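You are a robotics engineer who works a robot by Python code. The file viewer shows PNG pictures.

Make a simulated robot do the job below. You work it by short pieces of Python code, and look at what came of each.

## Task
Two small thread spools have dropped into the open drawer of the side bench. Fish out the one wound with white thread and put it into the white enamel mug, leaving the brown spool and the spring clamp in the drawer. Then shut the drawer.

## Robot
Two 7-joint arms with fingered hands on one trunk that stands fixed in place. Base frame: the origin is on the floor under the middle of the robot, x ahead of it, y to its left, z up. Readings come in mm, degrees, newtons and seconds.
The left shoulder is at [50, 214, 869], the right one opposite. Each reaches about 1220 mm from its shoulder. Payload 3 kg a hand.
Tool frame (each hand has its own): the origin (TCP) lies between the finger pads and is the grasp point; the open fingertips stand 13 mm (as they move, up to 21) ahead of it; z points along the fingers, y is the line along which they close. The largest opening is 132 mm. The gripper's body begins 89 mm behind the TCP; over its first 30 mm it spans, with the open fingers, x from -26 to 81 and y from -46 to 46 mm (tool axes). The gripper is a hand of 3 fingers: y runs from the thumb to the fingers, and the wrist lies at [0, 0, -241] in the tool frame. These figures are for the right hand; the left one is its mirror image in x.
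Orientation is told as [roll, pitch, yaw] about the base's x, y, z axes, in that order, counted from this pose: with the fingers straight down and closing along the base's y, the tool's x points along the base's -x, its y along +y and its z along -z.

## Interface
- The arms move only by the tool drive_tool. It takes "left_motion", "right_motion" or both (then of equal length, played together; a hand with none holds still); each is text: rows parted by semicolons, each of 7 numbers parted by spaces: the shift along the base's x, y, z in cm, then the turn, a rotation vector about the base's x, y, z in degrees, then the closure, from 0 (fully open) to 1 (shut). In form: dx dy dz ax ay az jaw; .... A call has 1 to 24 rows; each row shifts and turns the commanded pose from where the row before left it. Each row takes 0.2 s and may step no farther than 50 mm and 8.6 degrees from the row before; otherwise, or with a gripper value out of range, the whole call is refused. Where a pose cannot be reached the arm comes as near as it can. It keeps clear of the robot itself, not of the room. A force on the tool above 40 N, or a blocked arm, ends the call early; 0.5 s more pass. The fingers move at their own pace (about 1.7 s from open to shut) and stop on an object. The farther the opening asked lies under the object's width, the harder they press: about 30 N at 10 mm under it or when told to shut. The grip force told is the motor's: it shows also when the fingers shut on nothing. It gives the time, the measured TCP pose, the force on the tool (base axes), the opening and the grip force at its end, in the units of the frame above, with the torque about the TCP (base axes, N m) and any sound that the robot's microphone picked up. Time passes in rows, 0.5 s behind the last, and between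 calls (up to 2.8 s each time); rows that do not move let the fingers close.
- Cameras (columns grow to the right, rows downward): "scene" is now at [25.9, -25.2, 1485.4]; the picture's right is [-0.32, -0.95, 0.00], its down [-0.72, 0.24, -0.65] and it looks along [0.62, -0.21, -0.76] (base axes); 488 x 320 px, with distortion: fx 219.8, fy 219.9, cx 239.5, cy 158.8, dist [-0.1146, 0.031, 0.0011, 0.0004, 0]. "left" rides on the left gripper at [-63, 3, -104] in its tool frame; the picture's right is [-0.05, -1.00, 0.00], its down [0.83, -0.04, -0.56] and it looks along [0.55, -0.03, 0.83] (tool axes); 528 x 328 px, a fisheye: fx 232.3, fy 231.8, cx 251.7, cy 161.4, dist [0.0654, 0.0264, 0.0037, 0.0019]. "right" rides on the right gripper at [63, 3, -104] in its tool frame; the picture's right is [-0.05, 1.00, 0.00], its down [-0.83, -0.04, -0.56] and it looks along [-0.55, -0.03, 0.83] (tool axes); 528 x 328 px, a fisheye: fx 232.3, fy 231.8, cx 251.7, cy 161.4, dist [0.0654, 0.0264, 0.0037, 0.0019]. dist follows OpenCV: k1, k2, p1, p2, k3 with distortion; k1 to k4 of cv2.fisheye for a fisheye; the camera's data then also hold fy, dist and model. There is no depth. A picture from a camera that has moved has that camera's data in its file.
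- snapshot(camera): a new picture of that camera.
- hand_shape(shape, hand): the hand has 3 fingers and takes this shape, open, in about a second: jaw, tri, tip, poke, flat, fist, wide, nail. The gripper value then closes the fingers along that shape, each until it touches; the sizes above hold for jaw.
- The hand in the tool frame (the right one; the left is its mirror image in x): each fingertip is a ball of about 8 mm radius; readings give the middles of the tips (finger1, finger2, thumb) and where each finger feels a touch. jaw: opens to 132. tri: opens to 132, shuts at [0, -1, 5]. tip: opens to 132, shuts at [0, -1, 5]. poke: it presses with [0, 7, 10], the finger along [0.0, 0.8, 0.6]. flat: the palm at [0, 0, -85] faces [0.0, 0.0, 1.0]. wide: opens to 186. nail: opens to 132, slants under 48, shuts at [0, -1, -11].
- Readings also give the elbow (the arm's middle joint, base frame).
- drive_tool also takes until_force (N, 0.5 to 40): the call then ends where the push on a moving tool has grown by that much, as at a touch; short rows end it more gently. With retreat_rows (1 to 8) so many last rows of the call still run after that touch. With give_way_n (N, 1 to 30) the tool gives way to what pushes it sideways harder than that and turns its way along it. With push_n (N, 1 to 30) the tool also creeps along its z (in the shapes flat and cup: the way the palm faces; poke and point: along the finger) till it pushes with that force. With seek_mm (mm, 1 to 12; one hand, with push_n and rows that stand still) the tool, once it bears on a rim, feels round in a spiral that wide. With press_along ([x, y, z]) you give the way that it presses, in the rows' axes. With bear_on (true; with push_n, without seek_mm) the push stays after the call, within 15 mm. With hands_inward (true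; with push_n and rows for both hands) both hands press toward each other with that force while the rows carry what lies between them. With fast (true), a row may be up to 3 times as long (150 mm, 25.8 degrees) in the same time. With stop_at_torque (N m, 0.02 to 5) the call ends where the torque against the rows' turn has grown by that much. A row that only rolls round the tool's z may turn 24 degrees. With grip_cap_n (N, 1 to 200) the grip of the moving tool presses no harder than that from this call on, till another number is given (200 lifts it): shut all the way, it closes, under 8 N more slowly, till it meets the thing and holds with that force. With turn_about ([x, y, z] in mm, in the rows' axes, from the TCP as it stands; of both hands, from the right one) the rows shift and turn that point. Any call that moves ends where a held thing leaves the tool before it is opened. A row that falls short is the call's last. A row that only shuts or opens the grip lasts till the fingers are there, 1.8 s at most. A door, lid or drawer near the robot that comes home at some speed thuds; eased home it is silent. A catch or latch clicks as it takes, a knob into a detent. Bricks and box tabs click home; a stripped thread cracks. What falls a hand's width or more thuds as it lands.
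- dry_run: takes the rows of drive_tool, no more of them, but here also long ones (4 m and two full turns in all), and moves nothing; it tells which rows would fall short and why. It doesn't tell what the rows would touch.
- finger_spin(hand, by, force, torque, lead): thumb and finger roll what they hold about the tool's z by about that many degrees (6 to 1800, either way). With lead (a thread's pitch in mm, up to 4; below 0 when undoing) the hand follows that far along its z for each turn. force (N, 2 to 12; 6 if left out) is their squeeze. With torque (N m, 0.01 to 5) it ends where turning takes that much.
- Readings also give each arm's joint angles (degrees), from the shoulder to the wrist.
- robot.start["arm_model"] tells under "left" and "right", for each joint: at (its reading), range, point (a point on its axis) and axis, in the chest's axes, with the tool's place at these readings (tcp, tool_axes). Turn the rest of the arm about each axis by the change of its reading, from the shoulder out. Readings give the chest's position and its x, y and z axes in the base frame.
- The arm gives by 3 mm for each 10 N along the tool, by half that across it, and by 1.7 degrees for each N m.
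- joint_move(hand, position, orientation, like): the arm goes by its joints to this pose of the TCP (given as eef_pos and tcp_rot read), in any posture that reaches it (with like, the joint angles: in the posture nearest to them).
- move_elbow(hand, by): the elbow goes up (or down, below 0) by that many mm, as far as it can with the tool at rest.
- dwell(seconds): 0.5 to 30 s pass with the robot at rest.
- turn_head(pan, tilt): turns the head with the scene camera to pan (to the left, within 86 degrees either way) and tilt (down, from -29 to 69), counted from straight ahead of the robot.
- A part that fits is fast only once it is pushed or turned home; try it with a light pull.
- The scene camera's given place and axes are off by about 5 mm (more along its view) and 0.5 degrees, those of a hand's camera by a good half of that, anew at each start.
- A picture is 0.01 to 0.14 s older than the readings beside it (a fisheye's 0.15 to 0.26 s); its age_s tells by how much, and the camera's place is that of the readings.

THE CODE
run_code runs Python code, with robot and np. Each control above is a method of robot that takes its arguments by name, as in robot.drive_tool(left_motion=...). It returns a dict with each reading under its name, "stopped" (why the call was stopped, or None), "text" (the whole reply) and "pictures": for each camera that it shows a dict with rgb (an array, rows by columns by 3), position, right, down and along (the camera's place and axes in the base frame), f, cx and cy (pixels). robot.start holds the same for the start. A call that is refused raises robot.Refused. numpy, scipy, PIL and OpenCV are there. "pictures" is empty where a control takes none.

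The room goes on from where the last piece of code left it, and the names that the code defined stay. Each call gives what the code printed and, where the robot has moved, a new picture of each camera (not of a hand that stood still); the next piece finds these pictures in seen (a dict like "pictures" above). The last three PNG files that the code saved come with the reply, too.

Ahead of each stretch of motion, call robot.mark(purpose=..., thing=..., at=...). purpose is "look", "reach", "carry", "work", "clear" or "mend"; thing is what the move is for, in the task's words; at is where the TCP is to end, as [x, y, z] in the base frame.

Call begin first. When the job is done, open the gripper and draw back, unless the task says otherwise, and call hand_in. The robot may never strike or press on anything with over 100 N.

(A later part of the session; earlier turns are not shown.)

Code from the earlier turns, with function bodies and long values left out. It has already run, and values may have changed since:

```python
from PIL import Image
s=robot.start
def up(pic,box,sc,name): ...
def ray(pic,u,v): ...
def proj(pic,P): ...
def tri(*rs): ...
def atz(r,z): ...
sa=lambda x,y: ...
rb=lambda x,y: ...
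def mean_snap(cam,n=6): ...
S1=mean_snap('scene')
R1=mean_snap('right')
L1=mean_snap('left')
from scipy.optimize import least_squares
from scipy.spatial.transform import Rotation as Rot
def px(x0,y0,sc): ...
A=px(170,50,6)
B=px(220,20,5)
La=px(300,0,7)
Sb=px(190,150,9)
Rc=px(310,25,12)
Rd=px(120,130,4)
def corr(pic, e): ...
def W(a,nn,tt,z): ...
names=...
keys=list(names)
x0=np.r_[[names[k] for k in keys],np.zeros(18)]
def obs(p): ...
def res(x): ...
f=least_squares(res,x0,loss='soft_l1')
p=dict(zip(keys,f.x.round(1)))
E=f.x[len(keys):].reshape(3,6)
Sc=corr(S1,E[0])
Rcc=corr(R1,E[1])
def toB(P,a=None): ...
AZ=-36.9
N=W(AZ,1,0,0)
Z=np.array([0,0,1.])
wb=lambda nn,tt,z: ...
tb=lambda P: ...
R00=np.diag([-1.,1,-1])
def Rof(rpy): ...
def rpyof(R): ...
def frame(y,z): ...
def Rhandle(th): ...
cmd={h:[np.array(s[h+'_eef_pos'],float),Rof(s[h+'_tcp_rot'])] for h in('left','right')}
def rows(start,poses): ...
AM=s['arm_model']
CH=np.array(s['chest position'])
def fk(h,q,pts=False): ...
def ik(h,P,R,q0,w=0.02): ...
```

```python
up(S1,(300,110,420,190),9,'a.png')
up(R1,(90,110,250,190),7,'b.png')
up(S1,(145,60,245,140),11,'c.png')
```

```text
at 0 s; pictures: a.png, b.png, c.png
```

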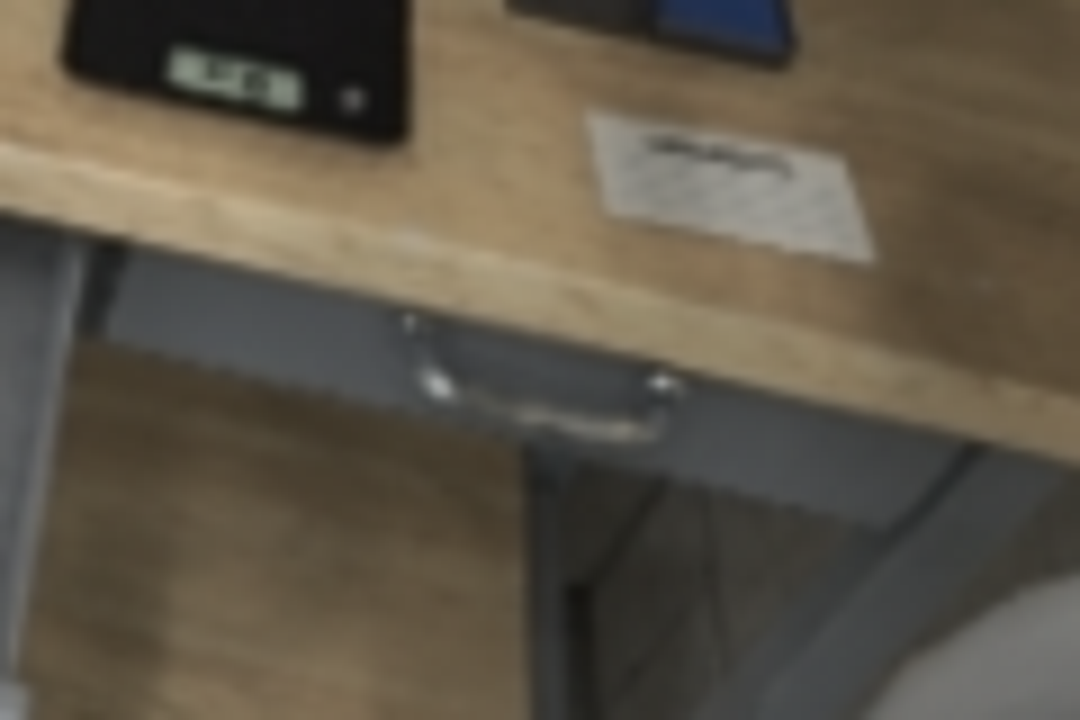

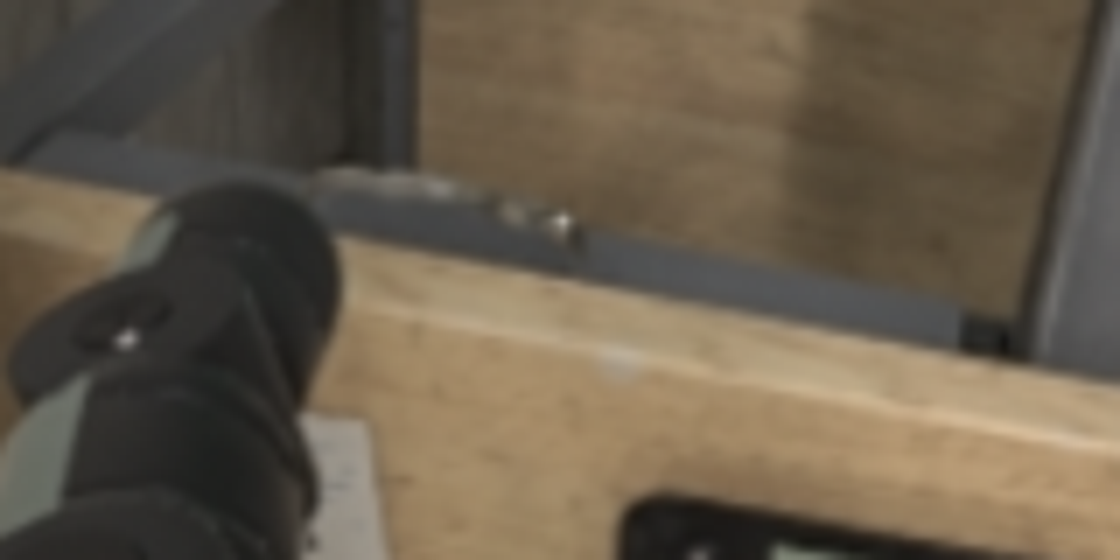

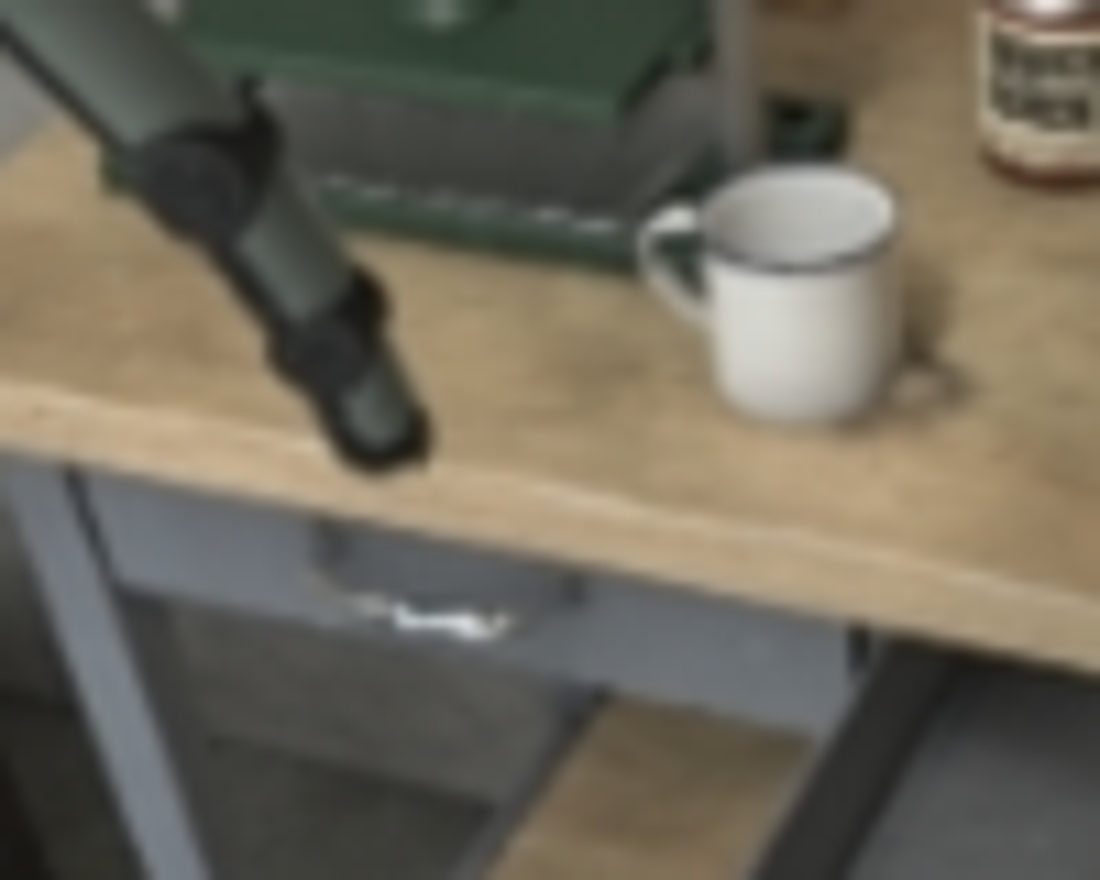

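```python
Sa=px(300,110,9);Rb_=px(90,110,7);Sm=px(145,60,11)
names2=dict(p);names2.update(nc=800,tc=-100,gn=770,gt=-200,pn=830,pt=-290,zU=845,zS=895,dn=830,dt=-100,qn=830,qt=-170,hn=-310,un=960,ut=130,uz=895,mn=884,mt=384,mh=85,mr=41)
keys2=list(names2);x02=np.r_[[names2[k] for k in keys2],E.ravel()]
def obs2(p):
    w=lambda *v:W(p['a'],*v)
    return obs(p)+[('S',w(p['nc'],p['tc'],p['zb']),Sa(105,338)),('R',w(p['nc'],p['tc'],p['zb']),Rb_(962,303)),
     ('S',w(p['gn'],p['gt'],p['zB']),Sa(405,236)),('R',w(p['gn'],p['gt'],p['zB']),Rb_(622,366)),
     ('S',w(p['pn'],p['pt'],p['zB']),Sa(608,212)),('R',w(p['pn'],p['pt'],p['zB']),Rb_(369,421)),
     ('S',w(p['dn'],p['dt'],p['zS']),Sa(235,80)),('R',w(p['dn'],p['dt'],p['zS']),Rd(370,257)),
     ('S',w(p['qn'],p['qt'],p['zS']),Sa(350,100)),('R',w(p['qn'],p['qt'],p['zS']),Rd(278,242)),
     ('S',w(p['un'],p['ut'],p['uz']),A(567,222)),('R',w(p['un'],p['ut'],p['uz']),Rd(755,470)),
     ('S',w(p['nc']-2,p['hn']+p['hw'],p['zh']),Sa(410,324)),('S',w(p['nc']-2,p['hn']-p['hw'],p['zh']),Sa(664,387))]
lines=[('S','zB',Sa(0,143)),('S','zB',Sa(700,310)),('S','zB',Sm(100,398)),('S','zB',Sm(600,497)),('S','zB',Sm(1050,590)),
       ('S','zU',Sa(0,208)),('S','zU',Sa(900,423)),('S','zU',Sm(100,468)),('S','zU',Sm(1000,653)),
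       ('R','zB',Rb_(400,312)),('R','zB',Rb_(900,402)),('R','zB',B(700,855)),('R','zU',Rb_(400,245)),('R','zU',Rb_(900,337)),('R','zU',B(660,815))]
def res2(x):
    p=dict(zip(keys2,x));e=x[len(keys2):].reshape(3,6)
    C={'S':corr(S1,e[0]),'R':corr(R1,e[1]),'L':corr(L1,e[2])}
    r=[(proj(C[c],P)[0]-uv)/0.4 for c,P,uv in obs2(p)]
    nn=W(p['a'],1,0,0);rl=[]
    for c,zk,uv in lines:
        o,d=ray(C[c],*uv);rl.append(((o+d*(p[zk]-o[2])/d[2])@nn-p['ne'])/2.5)
    sg=np.array([[3,3,6,.35,.35,.35],[1.8,1.8,3,.2,.2,.2],[1.8,1.8,3,.2,.2,.2]])
    return np.r_[np.concatenate(r),rl,(e/sg).ravel(),[(p[k]-names2[k])*.01 for k in('mn','mt','mh','mr')]]
f=least_squares(res2,x02,loss='soft_l1')
p=dict(zip(keys2,map(float,f.x.round(1))));E=f.x[len(keys2):].reshape(3,6);print(p);print(np.array2string(E,precision=2));print(f.fun.round(1))
Sc=corr(S1,E[0])
print('white',toB(atz(ray(Sc,*A(637,501)),p['zf'])))
print('mug front bottom',toB(atz(ray(Sc,*Sm(800,425)),p['zB'])))
for h in (75,85,95):
    print(h,[toB(atz(ray(Sc,*Sm(*q)),p['zB']+h)) for q in[(702,222),(899,208),(800,270),(800,163)]])
```

```text
{'a': -36.7, 'nf': 490.9, 'th': 16.6, 'tR': -90.9, 'tL': 330.8, 'zt': 834.7, 'zb': 714.6, 'zh': 775.9, 'hw': 63.9, 'so': 43.1, 'zf': 722.4, 'ne': 773.9, 'zB': 879.1, 'bn': 639.7, 'bt': 140.8, 'bz': 763.0, 's1n': 657.6, 's1t': 83.1, 's2n': 618.3, 's2t': 84.9, 'kn': 778.9, 'kt': 200.8, 'c1n': 770.7, 'c1t': 187.3, 'cz': 743.2, 'c2n': 768.3, 'c2t': 126.0, 'c2z': 748.4, 'nc': 834.4, 'tc': -113.6, 'gn': 779.1, 'gt': -221.7, 'pn': 824.6, 'pt': -312.7, 'zU': 840.5, 'zS': 894.9, 'dn': 843.0, 'dt': -132.7, 'qn': 845.3, 'qt': -188.5, 'hn': -323.2, 'un': 1003.2, 'ut': 181.9, 'uz': 891.7, 'mn': 884.0, 'mt': 384.0, 'mh': 85.0, 'mr': 41.0}
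[[  1.75   0.07 -10.61  -0.64   0.06  -0.07]
 [  0.73   0.61   0.59  -0.09  -0.01   0.05]
 [  0.08   0.01   1.97   0.    -0.03   0.04]]
[ 0.6  1.1  1.3  5.7 -0.3  0.   0.8 -0.3  0.1 -0.2 -0.6  0.4 -0.   0.5  0.9 -0.4  0.   0.4 -2.6 -0.8  1.1 -1.2 -0.7  0.4  0.8 -0.6 -1.3 -1.  -0.1  0.2  0.4
  0.  -0.9  0.4 -2.5 -1.7  0.6 -0.5  0.3 -0.2 -0.1 -0.2 -0.1 -0.1  0.1  0.2  0.1  0.1  0.1  0.   0.   0.   0.7  0.1  0.4  0.1 -0.5 -1.3 -0.3 -0.5  0.3  0.6
  0.2  0.3 -0.6  0.  -0.3  0.1  1.1 -1.   0.4 -0.3 -1.6  0.5 -0.6  0.2 -0.1 -0.3 -0.1 -0.2  0.4  0.5  0.2  0.2 -0.1 -0.4 -0.1 -0.2  0.5  0.6 -0.6 -0.3  1.1
 -0.5  1.   0.2 -0.2  0.8 -0.  -0.2 -0.2  0.6 -0.5 -3.1  0.5 -0.2 -0.8  0.6  0.  -1.8 -1.8  0.2 -0.2  0.4  0.3  0.2 -0.5 -0.   0.2  0.   0.   0.7  0.  -0.1
  0.2  0.   0.   0.   0. ]
white [867.5  72.5 722.4]
mug front bottom [849.3 375.  879.1]
75 [array([877.1, 426.1, 954.1]), array([913.6, 349.6, 954.1]), array([853.5, 371.1, 954.1]), array([936.9, 405.3, 954.1])]
85 [array([861.4, 418.1, 964.1]), array([897.2, 343. , 964.1]), array([838.4, 364. , 964.1]), array([920. , 397.7, 964.1])]
95 [array([845.7, 410.1, 974.1]), array([880.8, 336.3, 974.1]), array([823. , 356.9, 974.1]), array([903.3, 390. , 974.1])]
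at 0 s; pictures: none, as the robot has not moved
```

```python
AZ=-36.7;N=W(AZ,1,0,0);T=W(AZ,0,1,0)
def Rfwd(th,yaw=0):
    n_=W(AZ+yaw,1,0,0);t_=W(AZ+yaw,0,1,0);c,s_=np.cos(np.radians(th)),np.sin(np.radians(th));return frame(t_,s_*n_-c*Z)
def slerp(R1_,R2_,u):return Rot.from_rotvec(Rot.from_matrix(R2_@R1_.T).as_rotvec()*u).as_matrix()@R1_
def seg(a,b,k,j):return [(a[0]+(b[0]-a[0])*u,slerp(a[1],b[1],u),j) for u in np.arange(1,k+1)/k]
def dry(h,ps):
    r=robot.dry_run(**{h+'_motion':rows(cmd[h],ps)});return r['text'].split('\n')[0]
for h in('right','left'):
  for th in (15,25,30,35):
    Rh=Rhandle(th);a=(wb(448,120,776)-Rh[:,2]*90,Rh)
    ps=seg(cmd[h],a,14,.7)+[(wb(nn,120,776),Rh,.7) for nn in(448,420,390,360,330,300)]
    print(h,th,dry(h,ps))
mug=wb(886,383,962);print(mug)
for th in (30,40,45,50,60):
    Rm=Rfwd(th,36)
    print(th,dry('right',seg(cmd['right'],(mug+Z*60,Rm),10,1)+[(mug+Z*dz,Rm,1) for dz in(40,20,0,-20)]))
```

```text
right 15 right hand would fall short: row 13, 14, 15, 16, 17, 18, 19, 20 (row 13: joint 4 at its end (1 is at the shoulder); short by 30.0 mm and 8.0 degrees; no clear posture reaches the last pose from here; it does with the tool turned by [-29.0, -5.0, -5.0] degrees about the base axes)
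right 25 right hand would fall short: row 9, 10, 11, 12, 13, 14, 15, 16, 17, 18, 19, 20 (row 9: joint 4 at its end (1 is at the shoulder); short by 7.0 mm and 2.0 degrees; no clear posture reaches the last pose from here; it does with the tool turned by [-28.0, -6.0, -9.0] degrees about the base axes)
right 30 right hand would fall short: row 9, 10, 11, 12, 13, 14, 15, 16, 17, 18, 19, 20 (row 9: joint 4 at its end (1 is at the shoulder); short by 32.0 mm and 8.0 degrees; no clear posture reaches the last pose from here; it does with the tool turned by [-27.0, -6.0, -11.0] degrees about the base axes)
right 35 right hand would fall short: row 8, 9, 10, 11, 12, 13, 14, 15, 16, 17, 18, 19, 20 (row 8: joint 4 at its end (1 is at the shoulder); short by 19.0 mm and 5.0 degrees; no clear posture reaches the last pose from here; it does with the tool turned by [-27.0, -7.0, -12.0] degrees about the base axes)
left 15 left hand would fall short: row 19, 20 (row 19: joint 4 at its end (1 is at the shoulder); short by 6.0 mm and 0.0 degrees; no clear posture reaches the last pose from here; it does with the tool turned by [9.0, 12.0, 0.0] degrees about the base axes)
left 25 left hand would fall short: row 18, 19, 20 (row 18: joint 4 at its end (1 is at the shoulder); short by 33.0 mm and 0.0 degrees; no clear posture reaches the last pose from here; it does with the tool turned by [18.0, 24.0, 0.0] degrees about the base axes)
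left 30 left hand would fall short: row 17, 18, 19, 20 (row 17: joint 4 at its end (1 is at the shoulder); short by 29.0 mm and 0.0 degrees; no clear posture reaches the last pose from here; it does with the tool turned by [18.0, 24.0, 0.0] degrees about the base axes)
left 35 left hand would fall short: row 13, 14, 15, 16, 17, 18, 19, 20 (row 13: joint 4 at its end (1 is at the shoulder); short by 31.0 mm and 8.0 degrees; no clear posture reaches the last pose from here; it does with the tool turned by [18.0, 24.0, 0.0] degrees about the base axes)
[ 939.3 -222.4  962. ]
30 every row is in reach
40 every row is in reach
45 every row is in reach
50 every row is in reach
60 every row is in reach
at 0 s; pictures: scene
```

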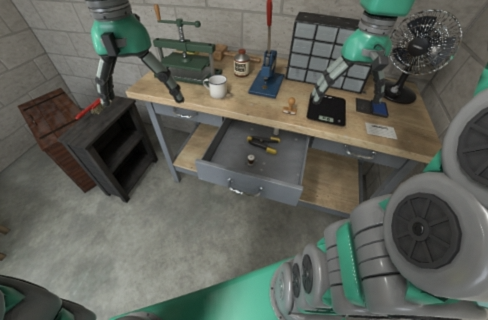

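```python
def bez(pts,u):
    pts=[np.array(q,float) for q in pts]
    while len(pts)>1:pts=[a+(b-a)*u for a,b in zip(pts,pts[1:])]
    return pts[0]
def ease(k,a=0.2):
    # trapezoid speed profile
    tt=(np.arange(k)+.5)/k;v=np.minimum(1,np.minimum(tt/a,(1-tt)/a)*.8+.2);return np.cumsum(v)/v.sum()
def curve(pts,Ra,Rb,k,j,rend=1.0):
    us=np.linspace(0,1,200);P=np.array([bez(pts,u) for u in us]);L=np.r_[0,np.cumsum(np.linalg.norm(np.diff(P,axis=0),axis=1))];L/=L[-1]
    return [(bez(pts,np.interp(e,L,us)),slerp(Ra,Rb,min(1,e/rend)),j) for e in ease(k)]
def check(h,ps):
    P,R=cmd[h];m1=m2=0
    for P2,R2,j in ps:
        m1=max(m1,np.linalg.norm(P2-P));m2=max(m2,np.degrees(Rot.from_matrix(R2@R.T).magnitude()));P,R=P2,R2
    return round(m1,1),round(m2,1)
H=wb(448,118,776);Rh=Rhandle(22);pre=H-Rh[:,2]*85
pl=curve([cmd['left'][0],pre-Rh[:,2]*110+N*30,pre],cmd['left'][1],Rh,17,.8)
Rs=Rfwd(30);wp=wb(615,62,985)
pr=curve([cmd['right'][0],wb(560,20,1110),wp],cmd['right'][1],Rs,17,.55)
print(check('left',pl),check('right',pr))
ex=[(H,Rh,.8),(wb(400,118,776),Rhandle(22),1),(wb(370,118,776),Rhandle(20),1),(wb(350,118,776),Rhandle(18),1),(wb(340,118,776),Rhandle(16),1),(wb(340,118,776),Rhandle(16),1),(wb(340,118,776),Rhandle(16),1)]
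exr=[(wp,Rs,.55)]*4+[(wb(760,72,748),Rs,.55),(wb(680,72,900),Rs,.55),(mug+Z*30,Rfwd(30,30),.55)]
print(robot.dry_run(left_motion=rows(cmd['left'],pl+ex),right_motion=rows(cmd['right'],pr+exr))['text'])
ex2=[(wb(nn,118,776),Rhandle(th),1) for nn,th in[(340,16),(450,25),(550,38),(650,52),(740,65),(795,70)]]
print(dry('left',pl+ex2))
```

```text
(np.float64(30.8), np.float64(7.5)) (np.float64(21.0), np.float64(2.4))
every row is in reach
left fingertips at the last pose, as now bent (base frame): [[394.0, -161.0, 792.0], [409.0, -142.0, 792.0], [286.0, -66.0, 752.0]]
right fingertips at the last pose, as now bent (base frame): [[940.0, -147.0, 982.0], [960.0, -150.0, 994.0], [932.0, -296.0, 989.0]]
every row is in reach
at 0 s; pictures: scene
```

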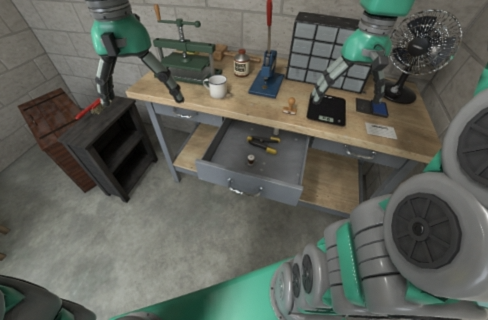

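```python
def go(left=None,right=None,**kw):
    a={}
    for h,ps in(('left',left),('right',right)):
        if ps:a[h+'_motion']=rows(cmd[h],ps)
    r=robot.drive_tool(**a,**kw)
    for h,ps in(('left',left),('right',right)):
        if ps:
            cmd[h]=[ps[-1][0].copy(),ps[-1][1].copy()] if not r['stopped'] else [np.array(r[h+'_eef_pos'],float),Rof(r[h+'_tcp_rot'])]
    print(r['text'])
    for h in('left','right'):print(h,'bench',tb(r[h+'_eef_pos']),'cmd',tb(cmd[h][0]))
    return r
robot.mark(purpose='reach',thing='drawer handle',at=[float(v) for v in H])
r=go(pl,pr)
```

```text
time_s: 4.0
left_eef_pos: [402.7, -153.1, 855.8]
left_tcp_rot: [22.1, 0.1, -126.6]
left_ft_force: [0.4, -1.1, -0.1]
left_torque: [-0.03, 0.0, 0.01]
left_gripper_width: 26.7
left_finger_force: 0.1
left_shape: jaw
left_fingertips: [[-12.5, 20.6, 5.2], [11.7, 21.5, 4.6], [-0.3, -22.4, 4.6]]
left_joint angles: [-49.0, 5.7, -1.3, 33.7, -22.0, 2.4, 34.8]
left_elbow: [234.8, -12.6, 1343.2]
right_eef_pos: [529.6, -317.1, 983.7]
right_tcp_rot: [0.0, -30.2, -36.5]
right_ft_force: [-0.1, 0.0, 0.3]
right_torque: [0.02, 0.02, 0.0]
right_gripper_width: 58.5
right_finger_force: 0.1
right_shape: jaw
right_fingertips: [[12.0, 36.7, 4.2], [-11.4, 37.7, 4.8], [-0.2, -37.7, 3.6]]
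right_joint angles: [4.4, 0.3, -10.6, 33.1, 9.6, 7.3, -60.8]
right_elbow: [246.4, -153.7, 1398.6]
left joints allow a turn about the tool's z of: [250.0, -220.0]
right joints allow a turn about the tool's z of: [60.0, -170.0]
chest position: [-0.1, 0.0, 953.9]
chest axes: [[1.0, 0.0, 0.0], [0.0, 1.0, 0.0], [0.0, 0.0, 1.0]]
head pan, tilt: [-18.4, 49.3]
left bench [414.4 117.9 855.8] cmd [416.2 118.  854.8]
right bench [614.1  62.3 983.7] cmd [615.  62. 985.]
at 4 s; pictures: scene, right, left
```

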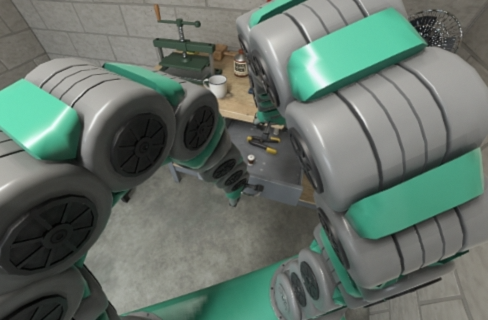

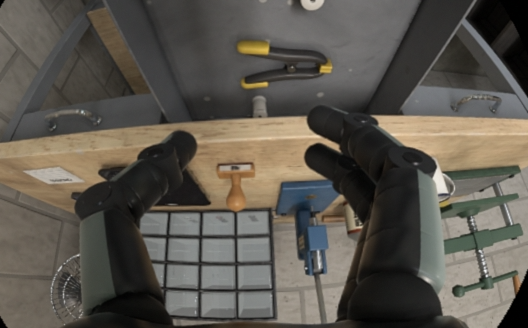

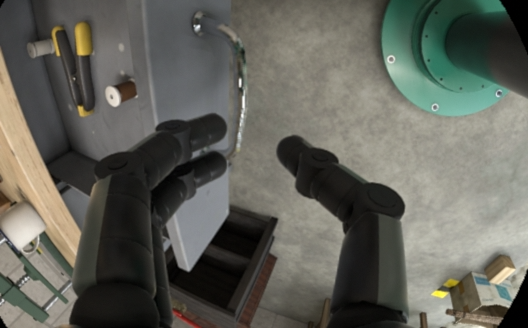

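```python
L2=mean_snap('left',4);R2=mean_snap('right',4)
up(L2,(150,0,330,220),5,'a.png')
up(R2,(190,0,370,140),6,'b.png')
up(L2,(0,0,160,130),7,'c.png')
Lc=corr(L2,E[2]);Rc2=corr(R2,E[1]);tm=(p['tR']+p['tL'])/2
for nme,P in [('hR',wb(p['nf']-2,tm-p['hw'],p['zh'])),('hmid',wb(448,tm,p['zh'])),('brown',wb(p['bn'],p['bt'],p['bz'])),('white',wb(867,72,722)),('TL',wb(p['nf'],p['tL'],p['zt'])),('BL',wb(p['nf'],p['tL'],p['zb']))]:
    print(nme,proj(Lc,P),proj(Rc2,P))
print(tb(L2['position']),tb(R2['position']))
```

```text
hR [[206.  22.]] [[ 227.9 -158.7]]
hmid [[248.8 102.2]] [[ 314.4 -224.4]]
brown [[116.4  94.7]] [[311.7  -2.7]]
white [[54.9 43.2]] [[257.6  96.4]]
TL [[193.4 272.7]] [[563.5 -88.4]]
BL [[233.2 213.1]] [[ 477.2 -117.2]]
[377.7  53.3 951.7] [ 507.7   65.4 1043.2]
at 4 s; pictures: a.png, b.png, c.png
```

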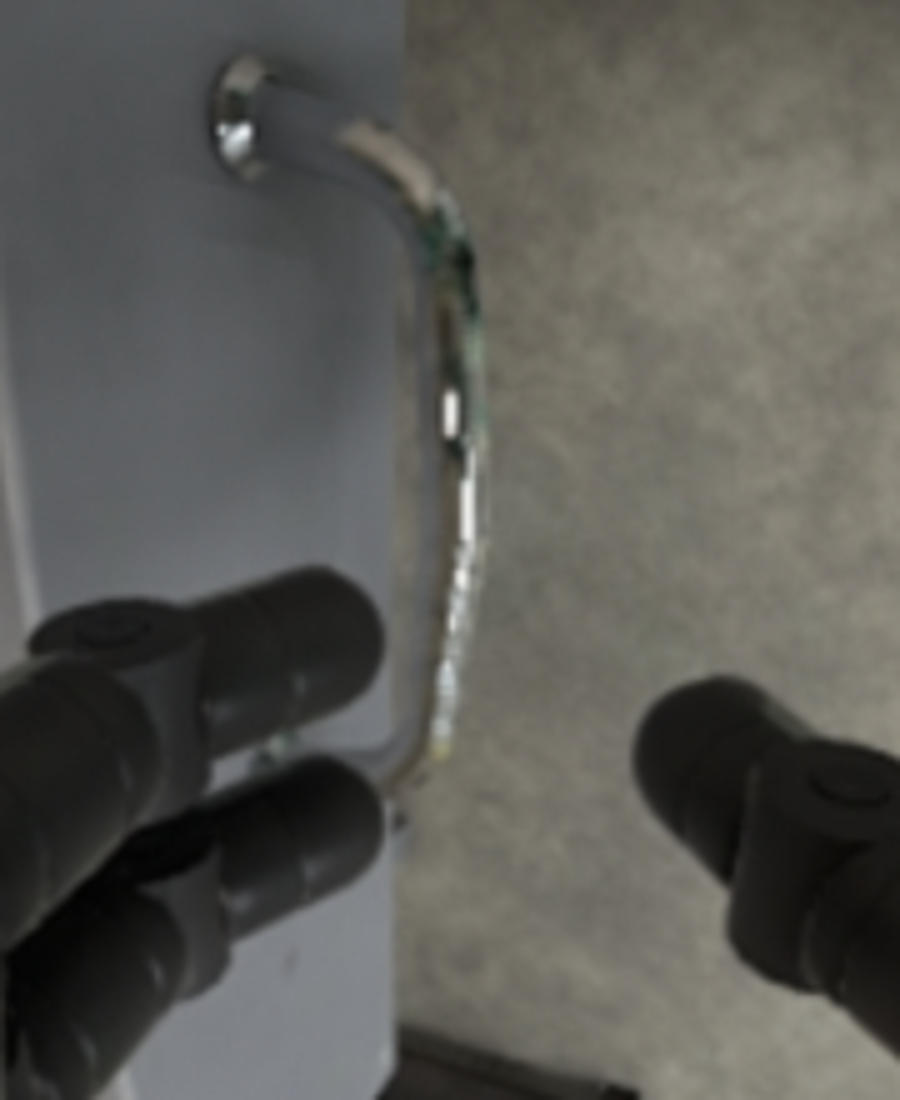

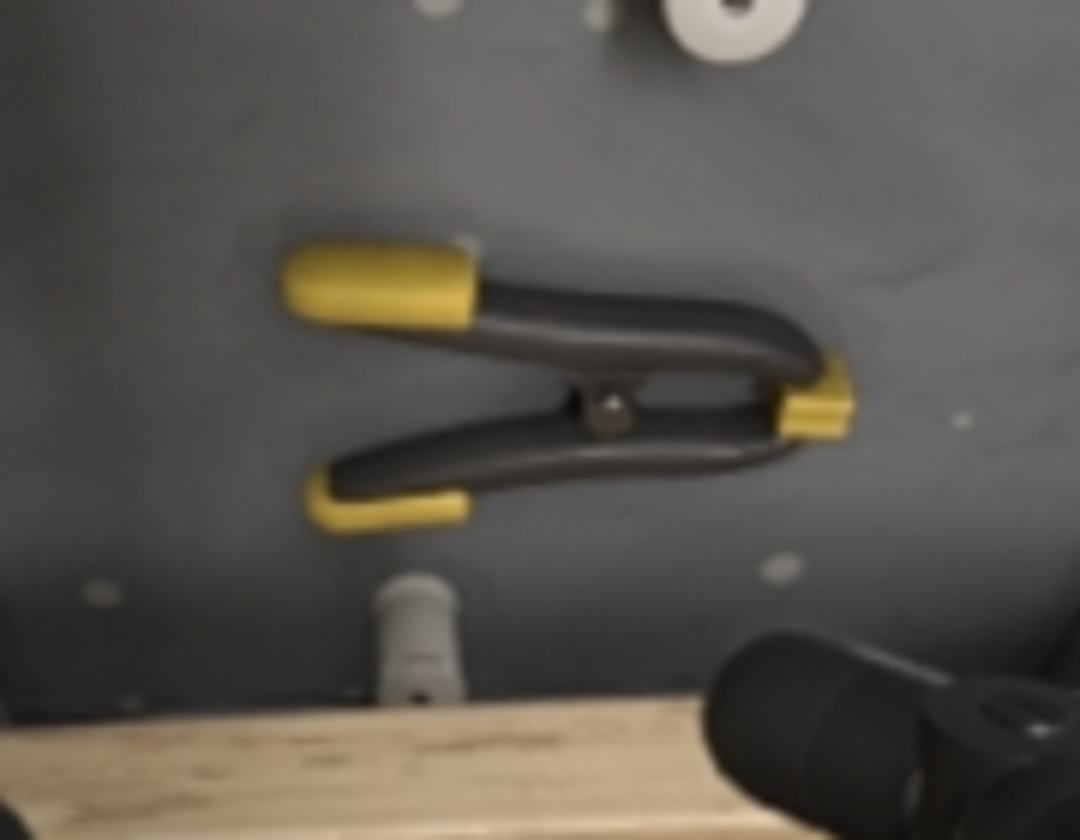

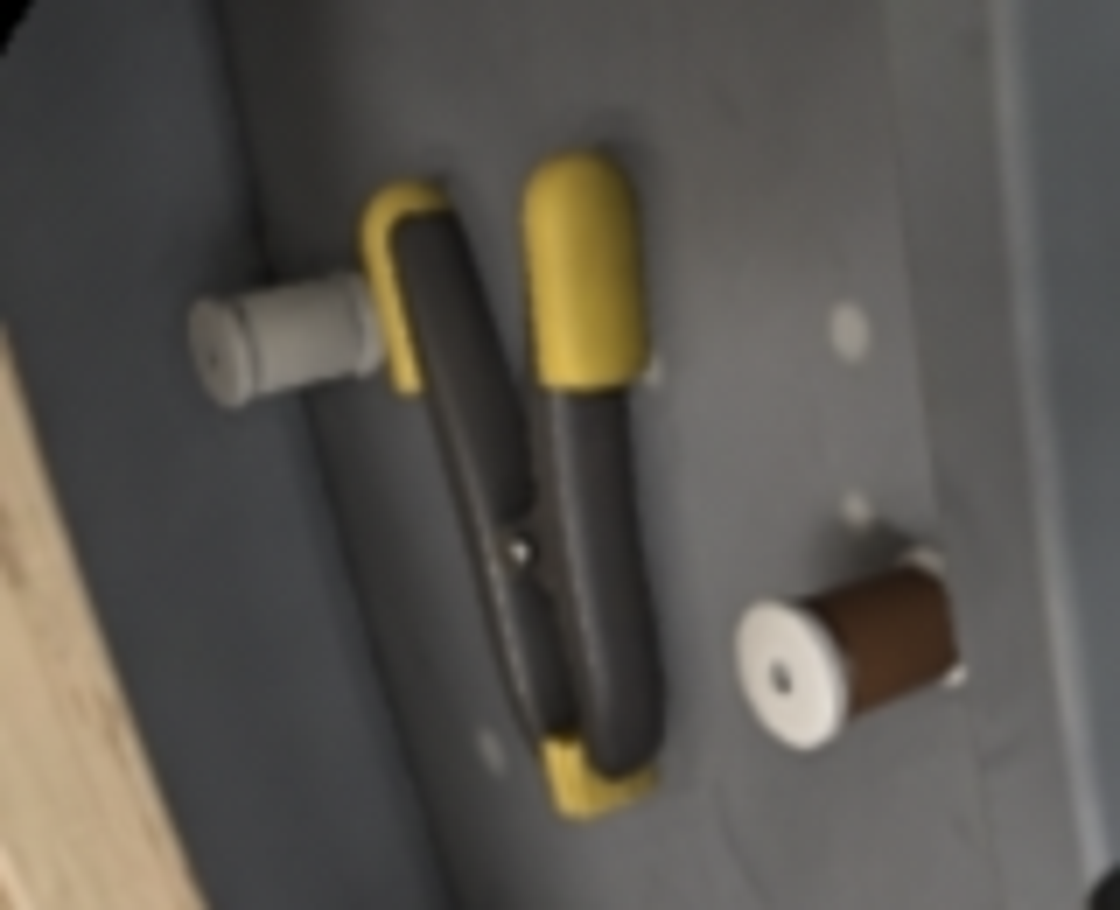

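```python
a2=px(150,0,5);b2=px(190,0,6);c2=px(0,0,7)
names3=dict(p);names3.update(wn=867,wt=72,s3n=860,s3t=190,s4n=865,s4t=-20,s5n=650,s5t=115)
keys3=list(names3);x03=np.r_[[names3[k] for k in keys3],E.ravel()]
def obs3(p):
    w=lambda *v:W(p['a'],*v);tm=(p['tR']+p['tL'])/2
    return obs2(p)+[('L2',w(p['nf']-2,tm-p['hw'],p['zh']),a2(243,117)),('L2',w(p['bn'],p['bt'],p['bz']),c2(783,678)),('R2',w(p['bn'],p['bt'],p['bz']),b2(737,0)),
      ('L2',w(p['s1n'],p['s1t'],p['zf']),c2(850,332)),('R2',w(p['s1n'],p['s1t'],p['zf']),b2(437,0)),
      ('L2',w(p['s5n'],p['s5t'],p['zf']),c2(857,510)),('R2',w(p['s5n'],p['s5t'],p['zf']),b2(598,14)),('R',w(p['s5n'],p['s5t'],p['zf']),B(505,503)),
      ('L2',w(p['wn'],p['wt'],p['bz']),c2(212,355)),('R2',w(p['wn'],p['wt'],p['bz']),b2(422,698)),('S',w(p['wn'],p['wt'],p['zf']),A(637,501)),
      ('L2',w(p['s3n'],p['s3t'],p['zf']),c2(490,750)),('R2',w(p['s3n'],p['s3t'],p['zf']),b2(782,568)),('S',w(p['s3n'],p['s3t'],p['zf']),A(491,473)),
      ('R2',w(p['s4n'],p['s4t'],p['zf']),b2(101,593)),('S',w(p['s4n'],p['s4t'],p['zf']),A(756,537)),
      ('L2',w(p['c2n'],p['c2t'],p['c2z']),c2(520,550)),('R2',w(p['c2n'],p['c2t'],p['c2z']),b2(611,408)),
      ('L2',w(p['nf'],p['tL'],p['zt']),(188.5,270.5)),('L2',w(p['nf'],p['tL'],p['zb']),a2(396,1068))]
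def res3(x):
    p=dict(zip(keys3,x));e=x[len(keys3):].reshape(3,6)
    C={'S':corr(S1,e[0]),'R':corr(R1,e[1]),'L':corr(L1,e[2]),'R2':corr(R2,e[1]),'L2':corr(L2,e[2])}
    r=[(proj(C[c],P)[0]-uv)/0.4 for c,P,uv in obs3(p)]
    nn=W(p['a'],1,0,0);rl=[]
    for c,zk,uv in lines+[('R2','zU',b2(100,730)),('R2','zU',b2(650,698))]:
        o,d=ray(C[c],*uv);rl.append(((o+d*(p[zk]-o[2])/d[2])@nn-p['ne'])/2.5)
    for uv in (a2(455,400),a2(447,520)):
        o,d=ray(C['L2'],*uv);rl.append(((o+d*(p['zh']-o[2])/d[2])@nn-p['nf']+p['so'])/.7)
    sg=np.array([[3,3,6,.35,.35,.35],[1.8,1.8,3,.2,.2,.2],[1.8,1.8,3,.2,.2,.2]])
    return np.r_[np.concatenate(r),rl,(e/sg).ravel(),[(p[k]-names2[k])*.01 for k in('mn','mt','mh','mr')]]
f=least_squares(res3,x03,loss='soft_l1')
p=dict(zip(keys3,map(float,f.x.round(1))));E=f.x[len(keys3):].reshape(3,6);print(p);print(np.array2string(E,precision=2));print(f.fun.round(1))
Lc=corr(L2,E[2]);Rc2=corr(R2,E[1])
print('back wall',[tb(atz(ray(Lc,*c2(*q)),p['zf'])) for q in[(245,170),(320,460),(430,840)]])
Pl=np.array(r['left_eef_pos']);Rl=Rof(r['left_tcp_rot'])
def tool_at(pic,P,R,uv,x):
    o,d=ray(pic,*uv);o=R.T@(o-P);d=R.T@d;return (o+d*(x-o[0])/d[0]).round(1)
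print('tips',proj(Lc,[Pl+Rl@np.array(q) for q in r['left_fingertips']]))
for nme,uv,x in[('tip',a2(318,633),-12.5),('dip',a2(115,630),-22),('pip',(114,166),-23),('pip outer',(93,168),-20),('th tip',a2(700,745),0),('th dip',a2(850,783),-10),('th pip',(381,201),-11)]:print(nme,tool_at(Lc,Pl,Rl,uv,x))
up(L2,(50,90,430,328),3,'a.png')
```

```text
{'a': -36.7, 'nf': 494.5, 'th': 16.6, 'tR': -91.4, 'tL': 329.0, 'zt': 836.9, 'zb': 718.7, 'zh': 779.0, 'hw': 64.0, 'so': 42.2, 'zf': 725.1, 'ne': 774.3, 'zB': 885.4, 'bn': 641.8, 'bt': 139.9, 'bz': 769.2, 's1n': 662.4, 's1t': 82.7, 's2n': 622.4, 's2t': 84.3, 'kn': 779.6, 'kt': 198.2, 'c1n': 774.4, 'c1t': 186.5, 'cz': 747.0, 'c2n': 774.4, 'c2t': 128.1, 'c2z': 746.7, 'nc': 838.6, 'tc': -114.0, 'gn': 779.5, 'gt': -221.2, 'pn': 824.9, 'pt': -311.7, 'zU': 847.7, 'zS': 901.4, 'dn': 843.0, 'dt': -132.9, 'qn': 845.2, 'qt': -188.4, 'hn': -323.9, 'un': 1005.6, 'ut': 181.1, 'uz': 897.0, 'mn': 884.0, 'mt': 384.0, 'mh': 85.0, 'mr': 41.0, 'wn': 876.1, 'wt': 73.3, 's3n': 867.2, 's3t': 199.6, 's4n': 864.5, 's4t': -33.7, 's5n': 667.5, 's5t': 119.8}
[[  2.87   0.35 -10.36  -0.34   0.13  -0.09]
 [  0.18   0.59   0.01  -0.51  -0.12   0.07]
 [  2.61   0.15  -1.7    0.1   -0.02   0.01]]
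[ 0.5  1.2  0.9  5.9 -1.2 -0.2  0.7 -0.1 -0.3 -0.1 -1.5  0.3  0.1  0.3  1.1 -0.1  0.3  0.4 -2.  -0.5  0.9 -1.3 -1.   0.2  1.2 -0.6 -1.6 -1.4  0.3  0.4  0.5
  0.  -0.4  0.2 -2.1 -2.1  0.6  0.   0.9 -1.  -0.2 -0.5  1.3 -0.1  0.1  0.2 -0.1  0.8  0.   0.2  0.   0.1  1.3  0.1  0.6  0.2 -0.5 -1.1 -0.3 -0.5 -0.9  1.6
  0.7 -0.  -0.6  0.1 -0.4  0.3  1.1 -1.   0.4 -0.3 -1.9  0.5 -0.6  0.2 -0.  -0.3 -0.  -0.1  0.4  0.5  0.2  0.2 -0.  -0.2 -0.  -0.1  0.4  0.9 -0.6  0.  -0.2
  0.3 -0.  -0.4 -0.1  0.1 -0.8 -0.3  0.3 -1.   0.3 -0.1  0.3  0.3 -0.7 -0.4 -0.1 -0.  -0.2 -0.3 -0.4 -0.9  0.4  0.2 -0.3  0.3  0.1  0.2  0.2 -0.3  0.8 -0.3
  0.2  0.  -0.6  0.7  0.2  1.2 -0.6 -0.7  1.2 -0.6  1.1  0.3 -0.2  0.5 -0.3 -0.4 -0.4  0.6 -0.5 -2.9  0.5 -0.2 -0.7  0.9  0.   0.   1.1  1.   0.1 -1.7 -1.
  0.4 -0.3  0.1  0.3  0.  -2.5 -0.6  0.3  1.4  0.1 -0.6  0.5 -0.1  0.1  0.   0.   0.   0. ]
back wall [array([935.7,  26.3, 725.1]), array([931.6, 112.2, 725.1]), array([934.1, 239.3, 725.1])]
tips [[206.4 128.1]
 [206.9 166.4]
 [285.4 152. ]]
tip [-12.5  17.4   7.7]
dip [-22.   32.4 -12.9]
pip [-23.   43.2 -46.8]
pip outer [-20.   54.2 -44.6]
th tip [  0.  -25.4   9.1]
th dip [-10.  -35.3 -14. ]
th pip [-11.  -52.3 -45.8]
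at 4 s; pictures: a.png
```

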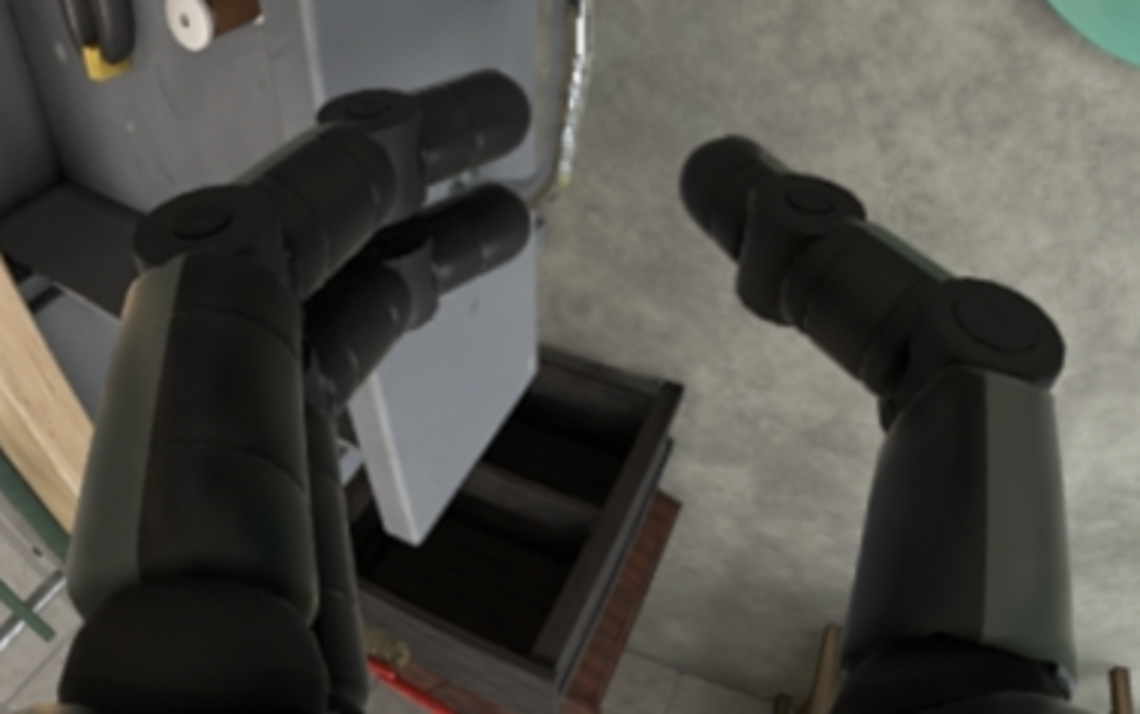

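```python
from PIL import ImageDraw
def ballpts(pic,C,rad,k=40):
    d=C-pic['position'];D=np.linalg.norm(d);d=d/D;a=np.cross(d,[0.3,0.2,1]);a/=np.linalg.norm(a);b=np.cross(d,a)
    rr=rad/np.sqrt(1-(rad/D)**2);return np.array([C+rr*(np.cos(t_)*a+np.sin(t_)*b) for t_ in np.linspace(0,2*np.pi,k)])
def over(pic,box,sc,name,curves,gam=1.0):
    rgb=(255*(pic['rgb']/255.)**gam).astype(np.uint8)
    im=Image.fromarray(rgb).crop(box);im=im.resize((im.width*sc,im.height*sc),Image.BICUBIC);dr=ImageDraw.Draw(im)
    for uv,col in curves:
        for u,v in uv:
            x=(u-box[0]+.5)*sc-.5;y=(v-box[1]+.5)*sc-.5;dr.ellipse([x-1.3,y-1.3,x+1.3,y+1.3],fill=col)
    im.save(name)
def tipsW(r,h):return [np.array(r[h+'_eef_pos'])+Rof(r[h+'_tcp_rot'])@np.array(q) for q in r[h+'_fingertips']]
r2=r
over(L2,(180,100,330,195),8,'a.png',[(proj(L2,ballpts(L2,C,8)),'red') for C in tipsW(r,'left')],.6)
over(R2,(150,90,360,190),6,'b.png',[(proj(R2,ballpts(R2,C,8)),'red') for C in tipsW(r,'right')],.6)
```

```text
at 4 s; pictures: a.png, b.png
```

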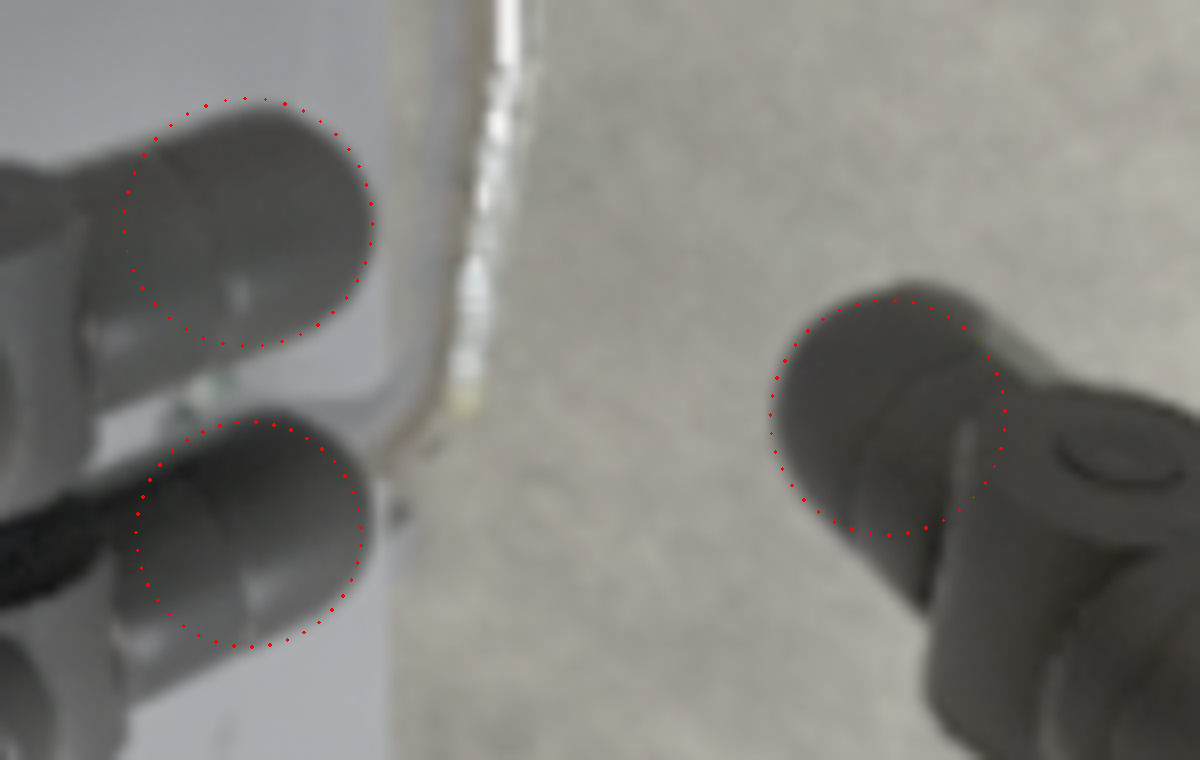

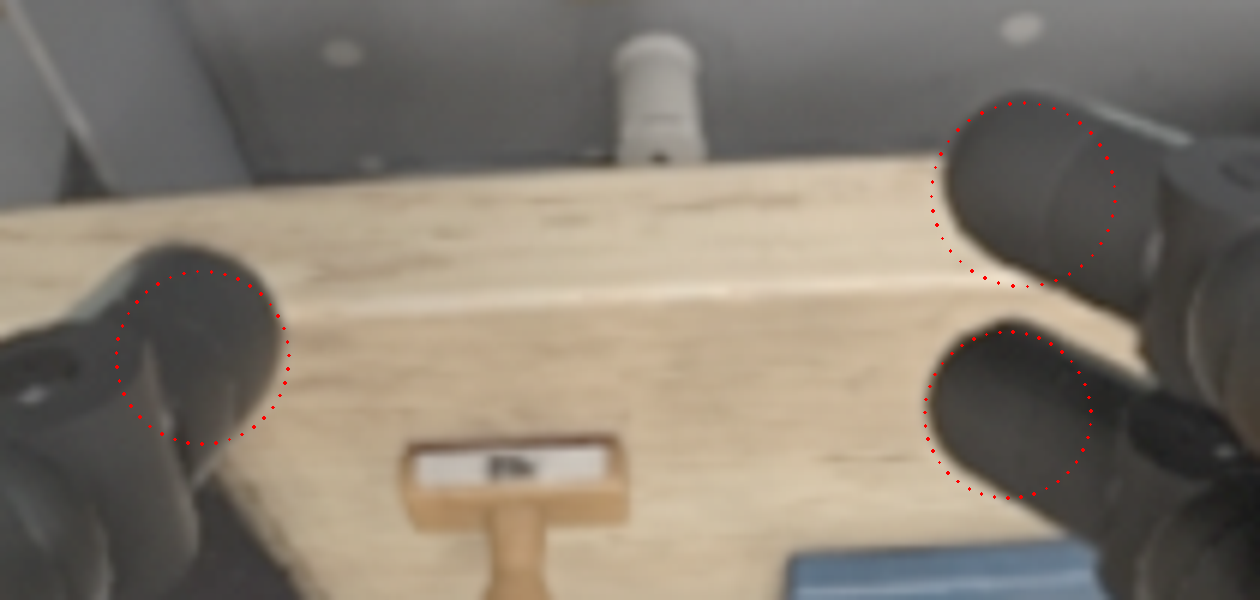

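```python
for uv in (a2(455,400),a2(447,520)):
    P=atz(ray(L2,*uv),779);print(tb(P),(Rl.T@(P-Pl)).round(1))
H=wb(454,119,779)
ps=curve([cmd['left'][0],H-Rh[:,2]*35,H],Rh,Rh,6,.8)+[(H,Rh,1)]
print(check('left',ps))
robot.mark(purpose='reach',thing='drawer handle',at=[float(v) for v in H])
r=go(left=ps)
```

```text
[455.  100.1 779. ] [-18.1   8.7  86.4]
[455.7 121.2 779. ] [ 3.1  9.4 86.7]
(np.float64(16.7), np.float64(0.0))
time_s: 7.5
left_eef_pos: [435.7, -176.2, 778.8]
left_tcp_rot: [22.1, 0.1, -126.6]
left_ft_force: [-0.8, 0.1, -6.4]
left_torque: [0.0, 0.0, -0.06]
left_gripper_width: 6.3
left_finger_force: 30.1
left_shape: jaw
left_fingertips: [[-11.3, 10.3, 5.4], [12.3, 10.1, 5.2], [-0.1, -11.0, 3.9]]
left_touch: [[-12.0, 4.8, 1.8], [12.1, 5.9, 2.2], [0.2, -6.2, 1.6]]
left_joint angles: [-46.8, 10.1, -3.7, 32.4, -20.3, -0.6, 35.4]
left_elbow: [276.1, -66.5, 1274.4]
right_eef_pos: [529.6, -317.2, 983.8]
right_tcp_rot: [0.0, -30.1, -36.5]
right_ft_force: [-0.9, 0.0, -0.3]
right_torque: [0.01, 0.03, 0.0]
right_gripper_width: 58.5
right_finger_force: 0.1
right_shape: jaw
right_fingertips: [[12.0, 36.7, 4.2], [-11.4, 37.7, 4.8], [-0.2, -37.7, 3.6]]
right_joint angles: [4.4, 0.3, -10.6, 33.1, 9.6, 7.3, -60.8]
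right_elbow: [246.4, -153.7, 1398.6]
left joints allow a turn about the tool's z of: [300.0, -270.0]
chest position: [0.0, 0.0, 953.9]
chest axes: [[1.0, 0.0, -0.0001], [0.0, 1.0, 0.0], [0.0001, 0.0, 1.0]]
head pan, tilt: [-18.4, 49.3]
left bench [454.6 119.1 778.8] cmd [454. 119. 779.]
right bench [614.2  62.2 983.8] cmd [615.  62. 985.]
at 8 s; pictures: scene, left
```

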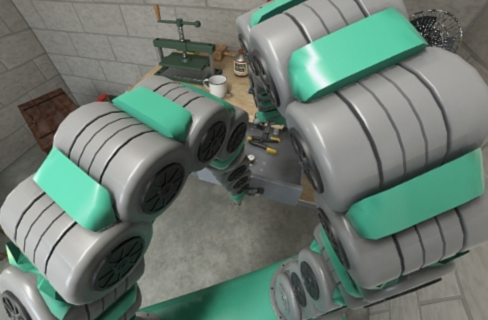

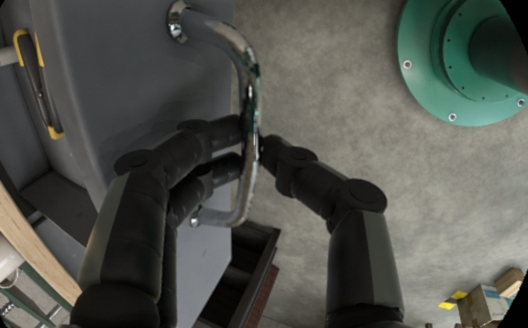

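```python
H2=wb(344,119,778)
ps=curve([cmd['left'][0],H2],Rh,Rhandle(17),12,1)
print(check('left',ps),dry('left',ps))
robot.mark(purpose='work',thing='drawer',at=[float(v) for v in H2])
r=go(left=ps,until_force=16)
```

```text
(np.float64(10.9), np.float64(0.5)) every row is in reach
time_s: 10.5
left_eef_pos: [398.5, -147.7, 772.5]
left_tcp_rot: [20.4, -0.2, -126.8]
left_ft_force: [3.5, 0.0, -9.5]
left_torque: [0.02, 0.03, -0.03]
left_gripper_width: 4.8
left_finger_force: 29.5
left_shape: jaw
left_fingertips: [[-12.2, 8.0, 4.6], [11.9, 7.3, 3.9], [-0.3, -7.5, 1.5]]
left_touch: [[-12.2, 5.9, -0.8], [11.8, 6.5, -1.2], [-0.2, -3.4, -2.6]]
left_joint angles: [-48.0, 9.1, -4.0, 34.5, -19.2, -1.9, 35.6]
left_elbow: [253.8, -55.7, 1275.4]
right_eef_pos: [529.6, -317.1, 983.7]
right_tcp_rot: [0.0, -30.1, -36.5]
right_ft_force: [0.8, 0.2, -0.9]
right_torque: [0.02, -0.02, 0.01]
right_gripper_width: 58.5
right_finger_force: 0.0
right_shape: jaw
right_fingertips: [[12.0, 36.7, 4.2], [-11.4, 37.7, 4.8], [-0.2, -37.7, 3.6]]
right_joint angles: [4.4, 0.3, -10.6, 33.1, 9.5, 7.3, -60.8]
right_elbow: [246.4, -153.7, 1398.6]
left joints allow a turn about the tool's z of: [140.0, -270.0]
chest position: [0.0, 0.0, 953.9]
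chest axes: [[1.0, 0.0001, -0.0001], [-0.0001, 1.0, 0.0], [0.0001, 0.0, 1.0]]
head pan, tilt: [-18.4, 49.3]
stopped in row 7 (left hand): the force on the tool changed by as much as was asked; the commanded pose now lies on the row's line, as far along as the tool got
left bench [407.8 119.7 772.5] cmd [407.8 119.7 772.5]
right bench [614.1  62.3 983.7] cmd [615.  62. 985.]
at 10 s; pictures: scene, left
```

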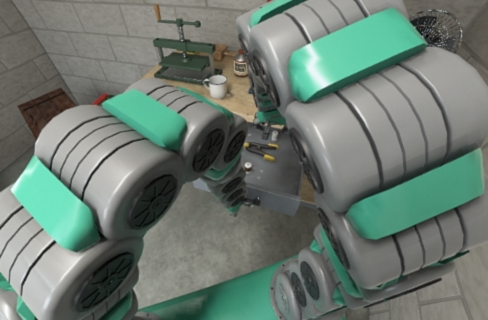

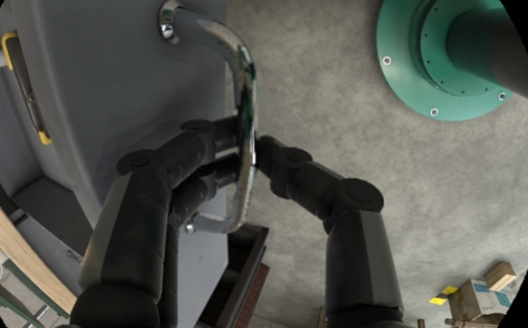

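```python
R3=mean_snap('right',4);L3=mean_snap('left',4)
up(R3,(190,0,370,140),6,'a.png')
up(R3,(0,0,528,164),2,'b.png')
up(L3,(130,0,330,250),4,'c.png')
```

```text
at 10 s; pictures: a.png, b.png, c.png
```

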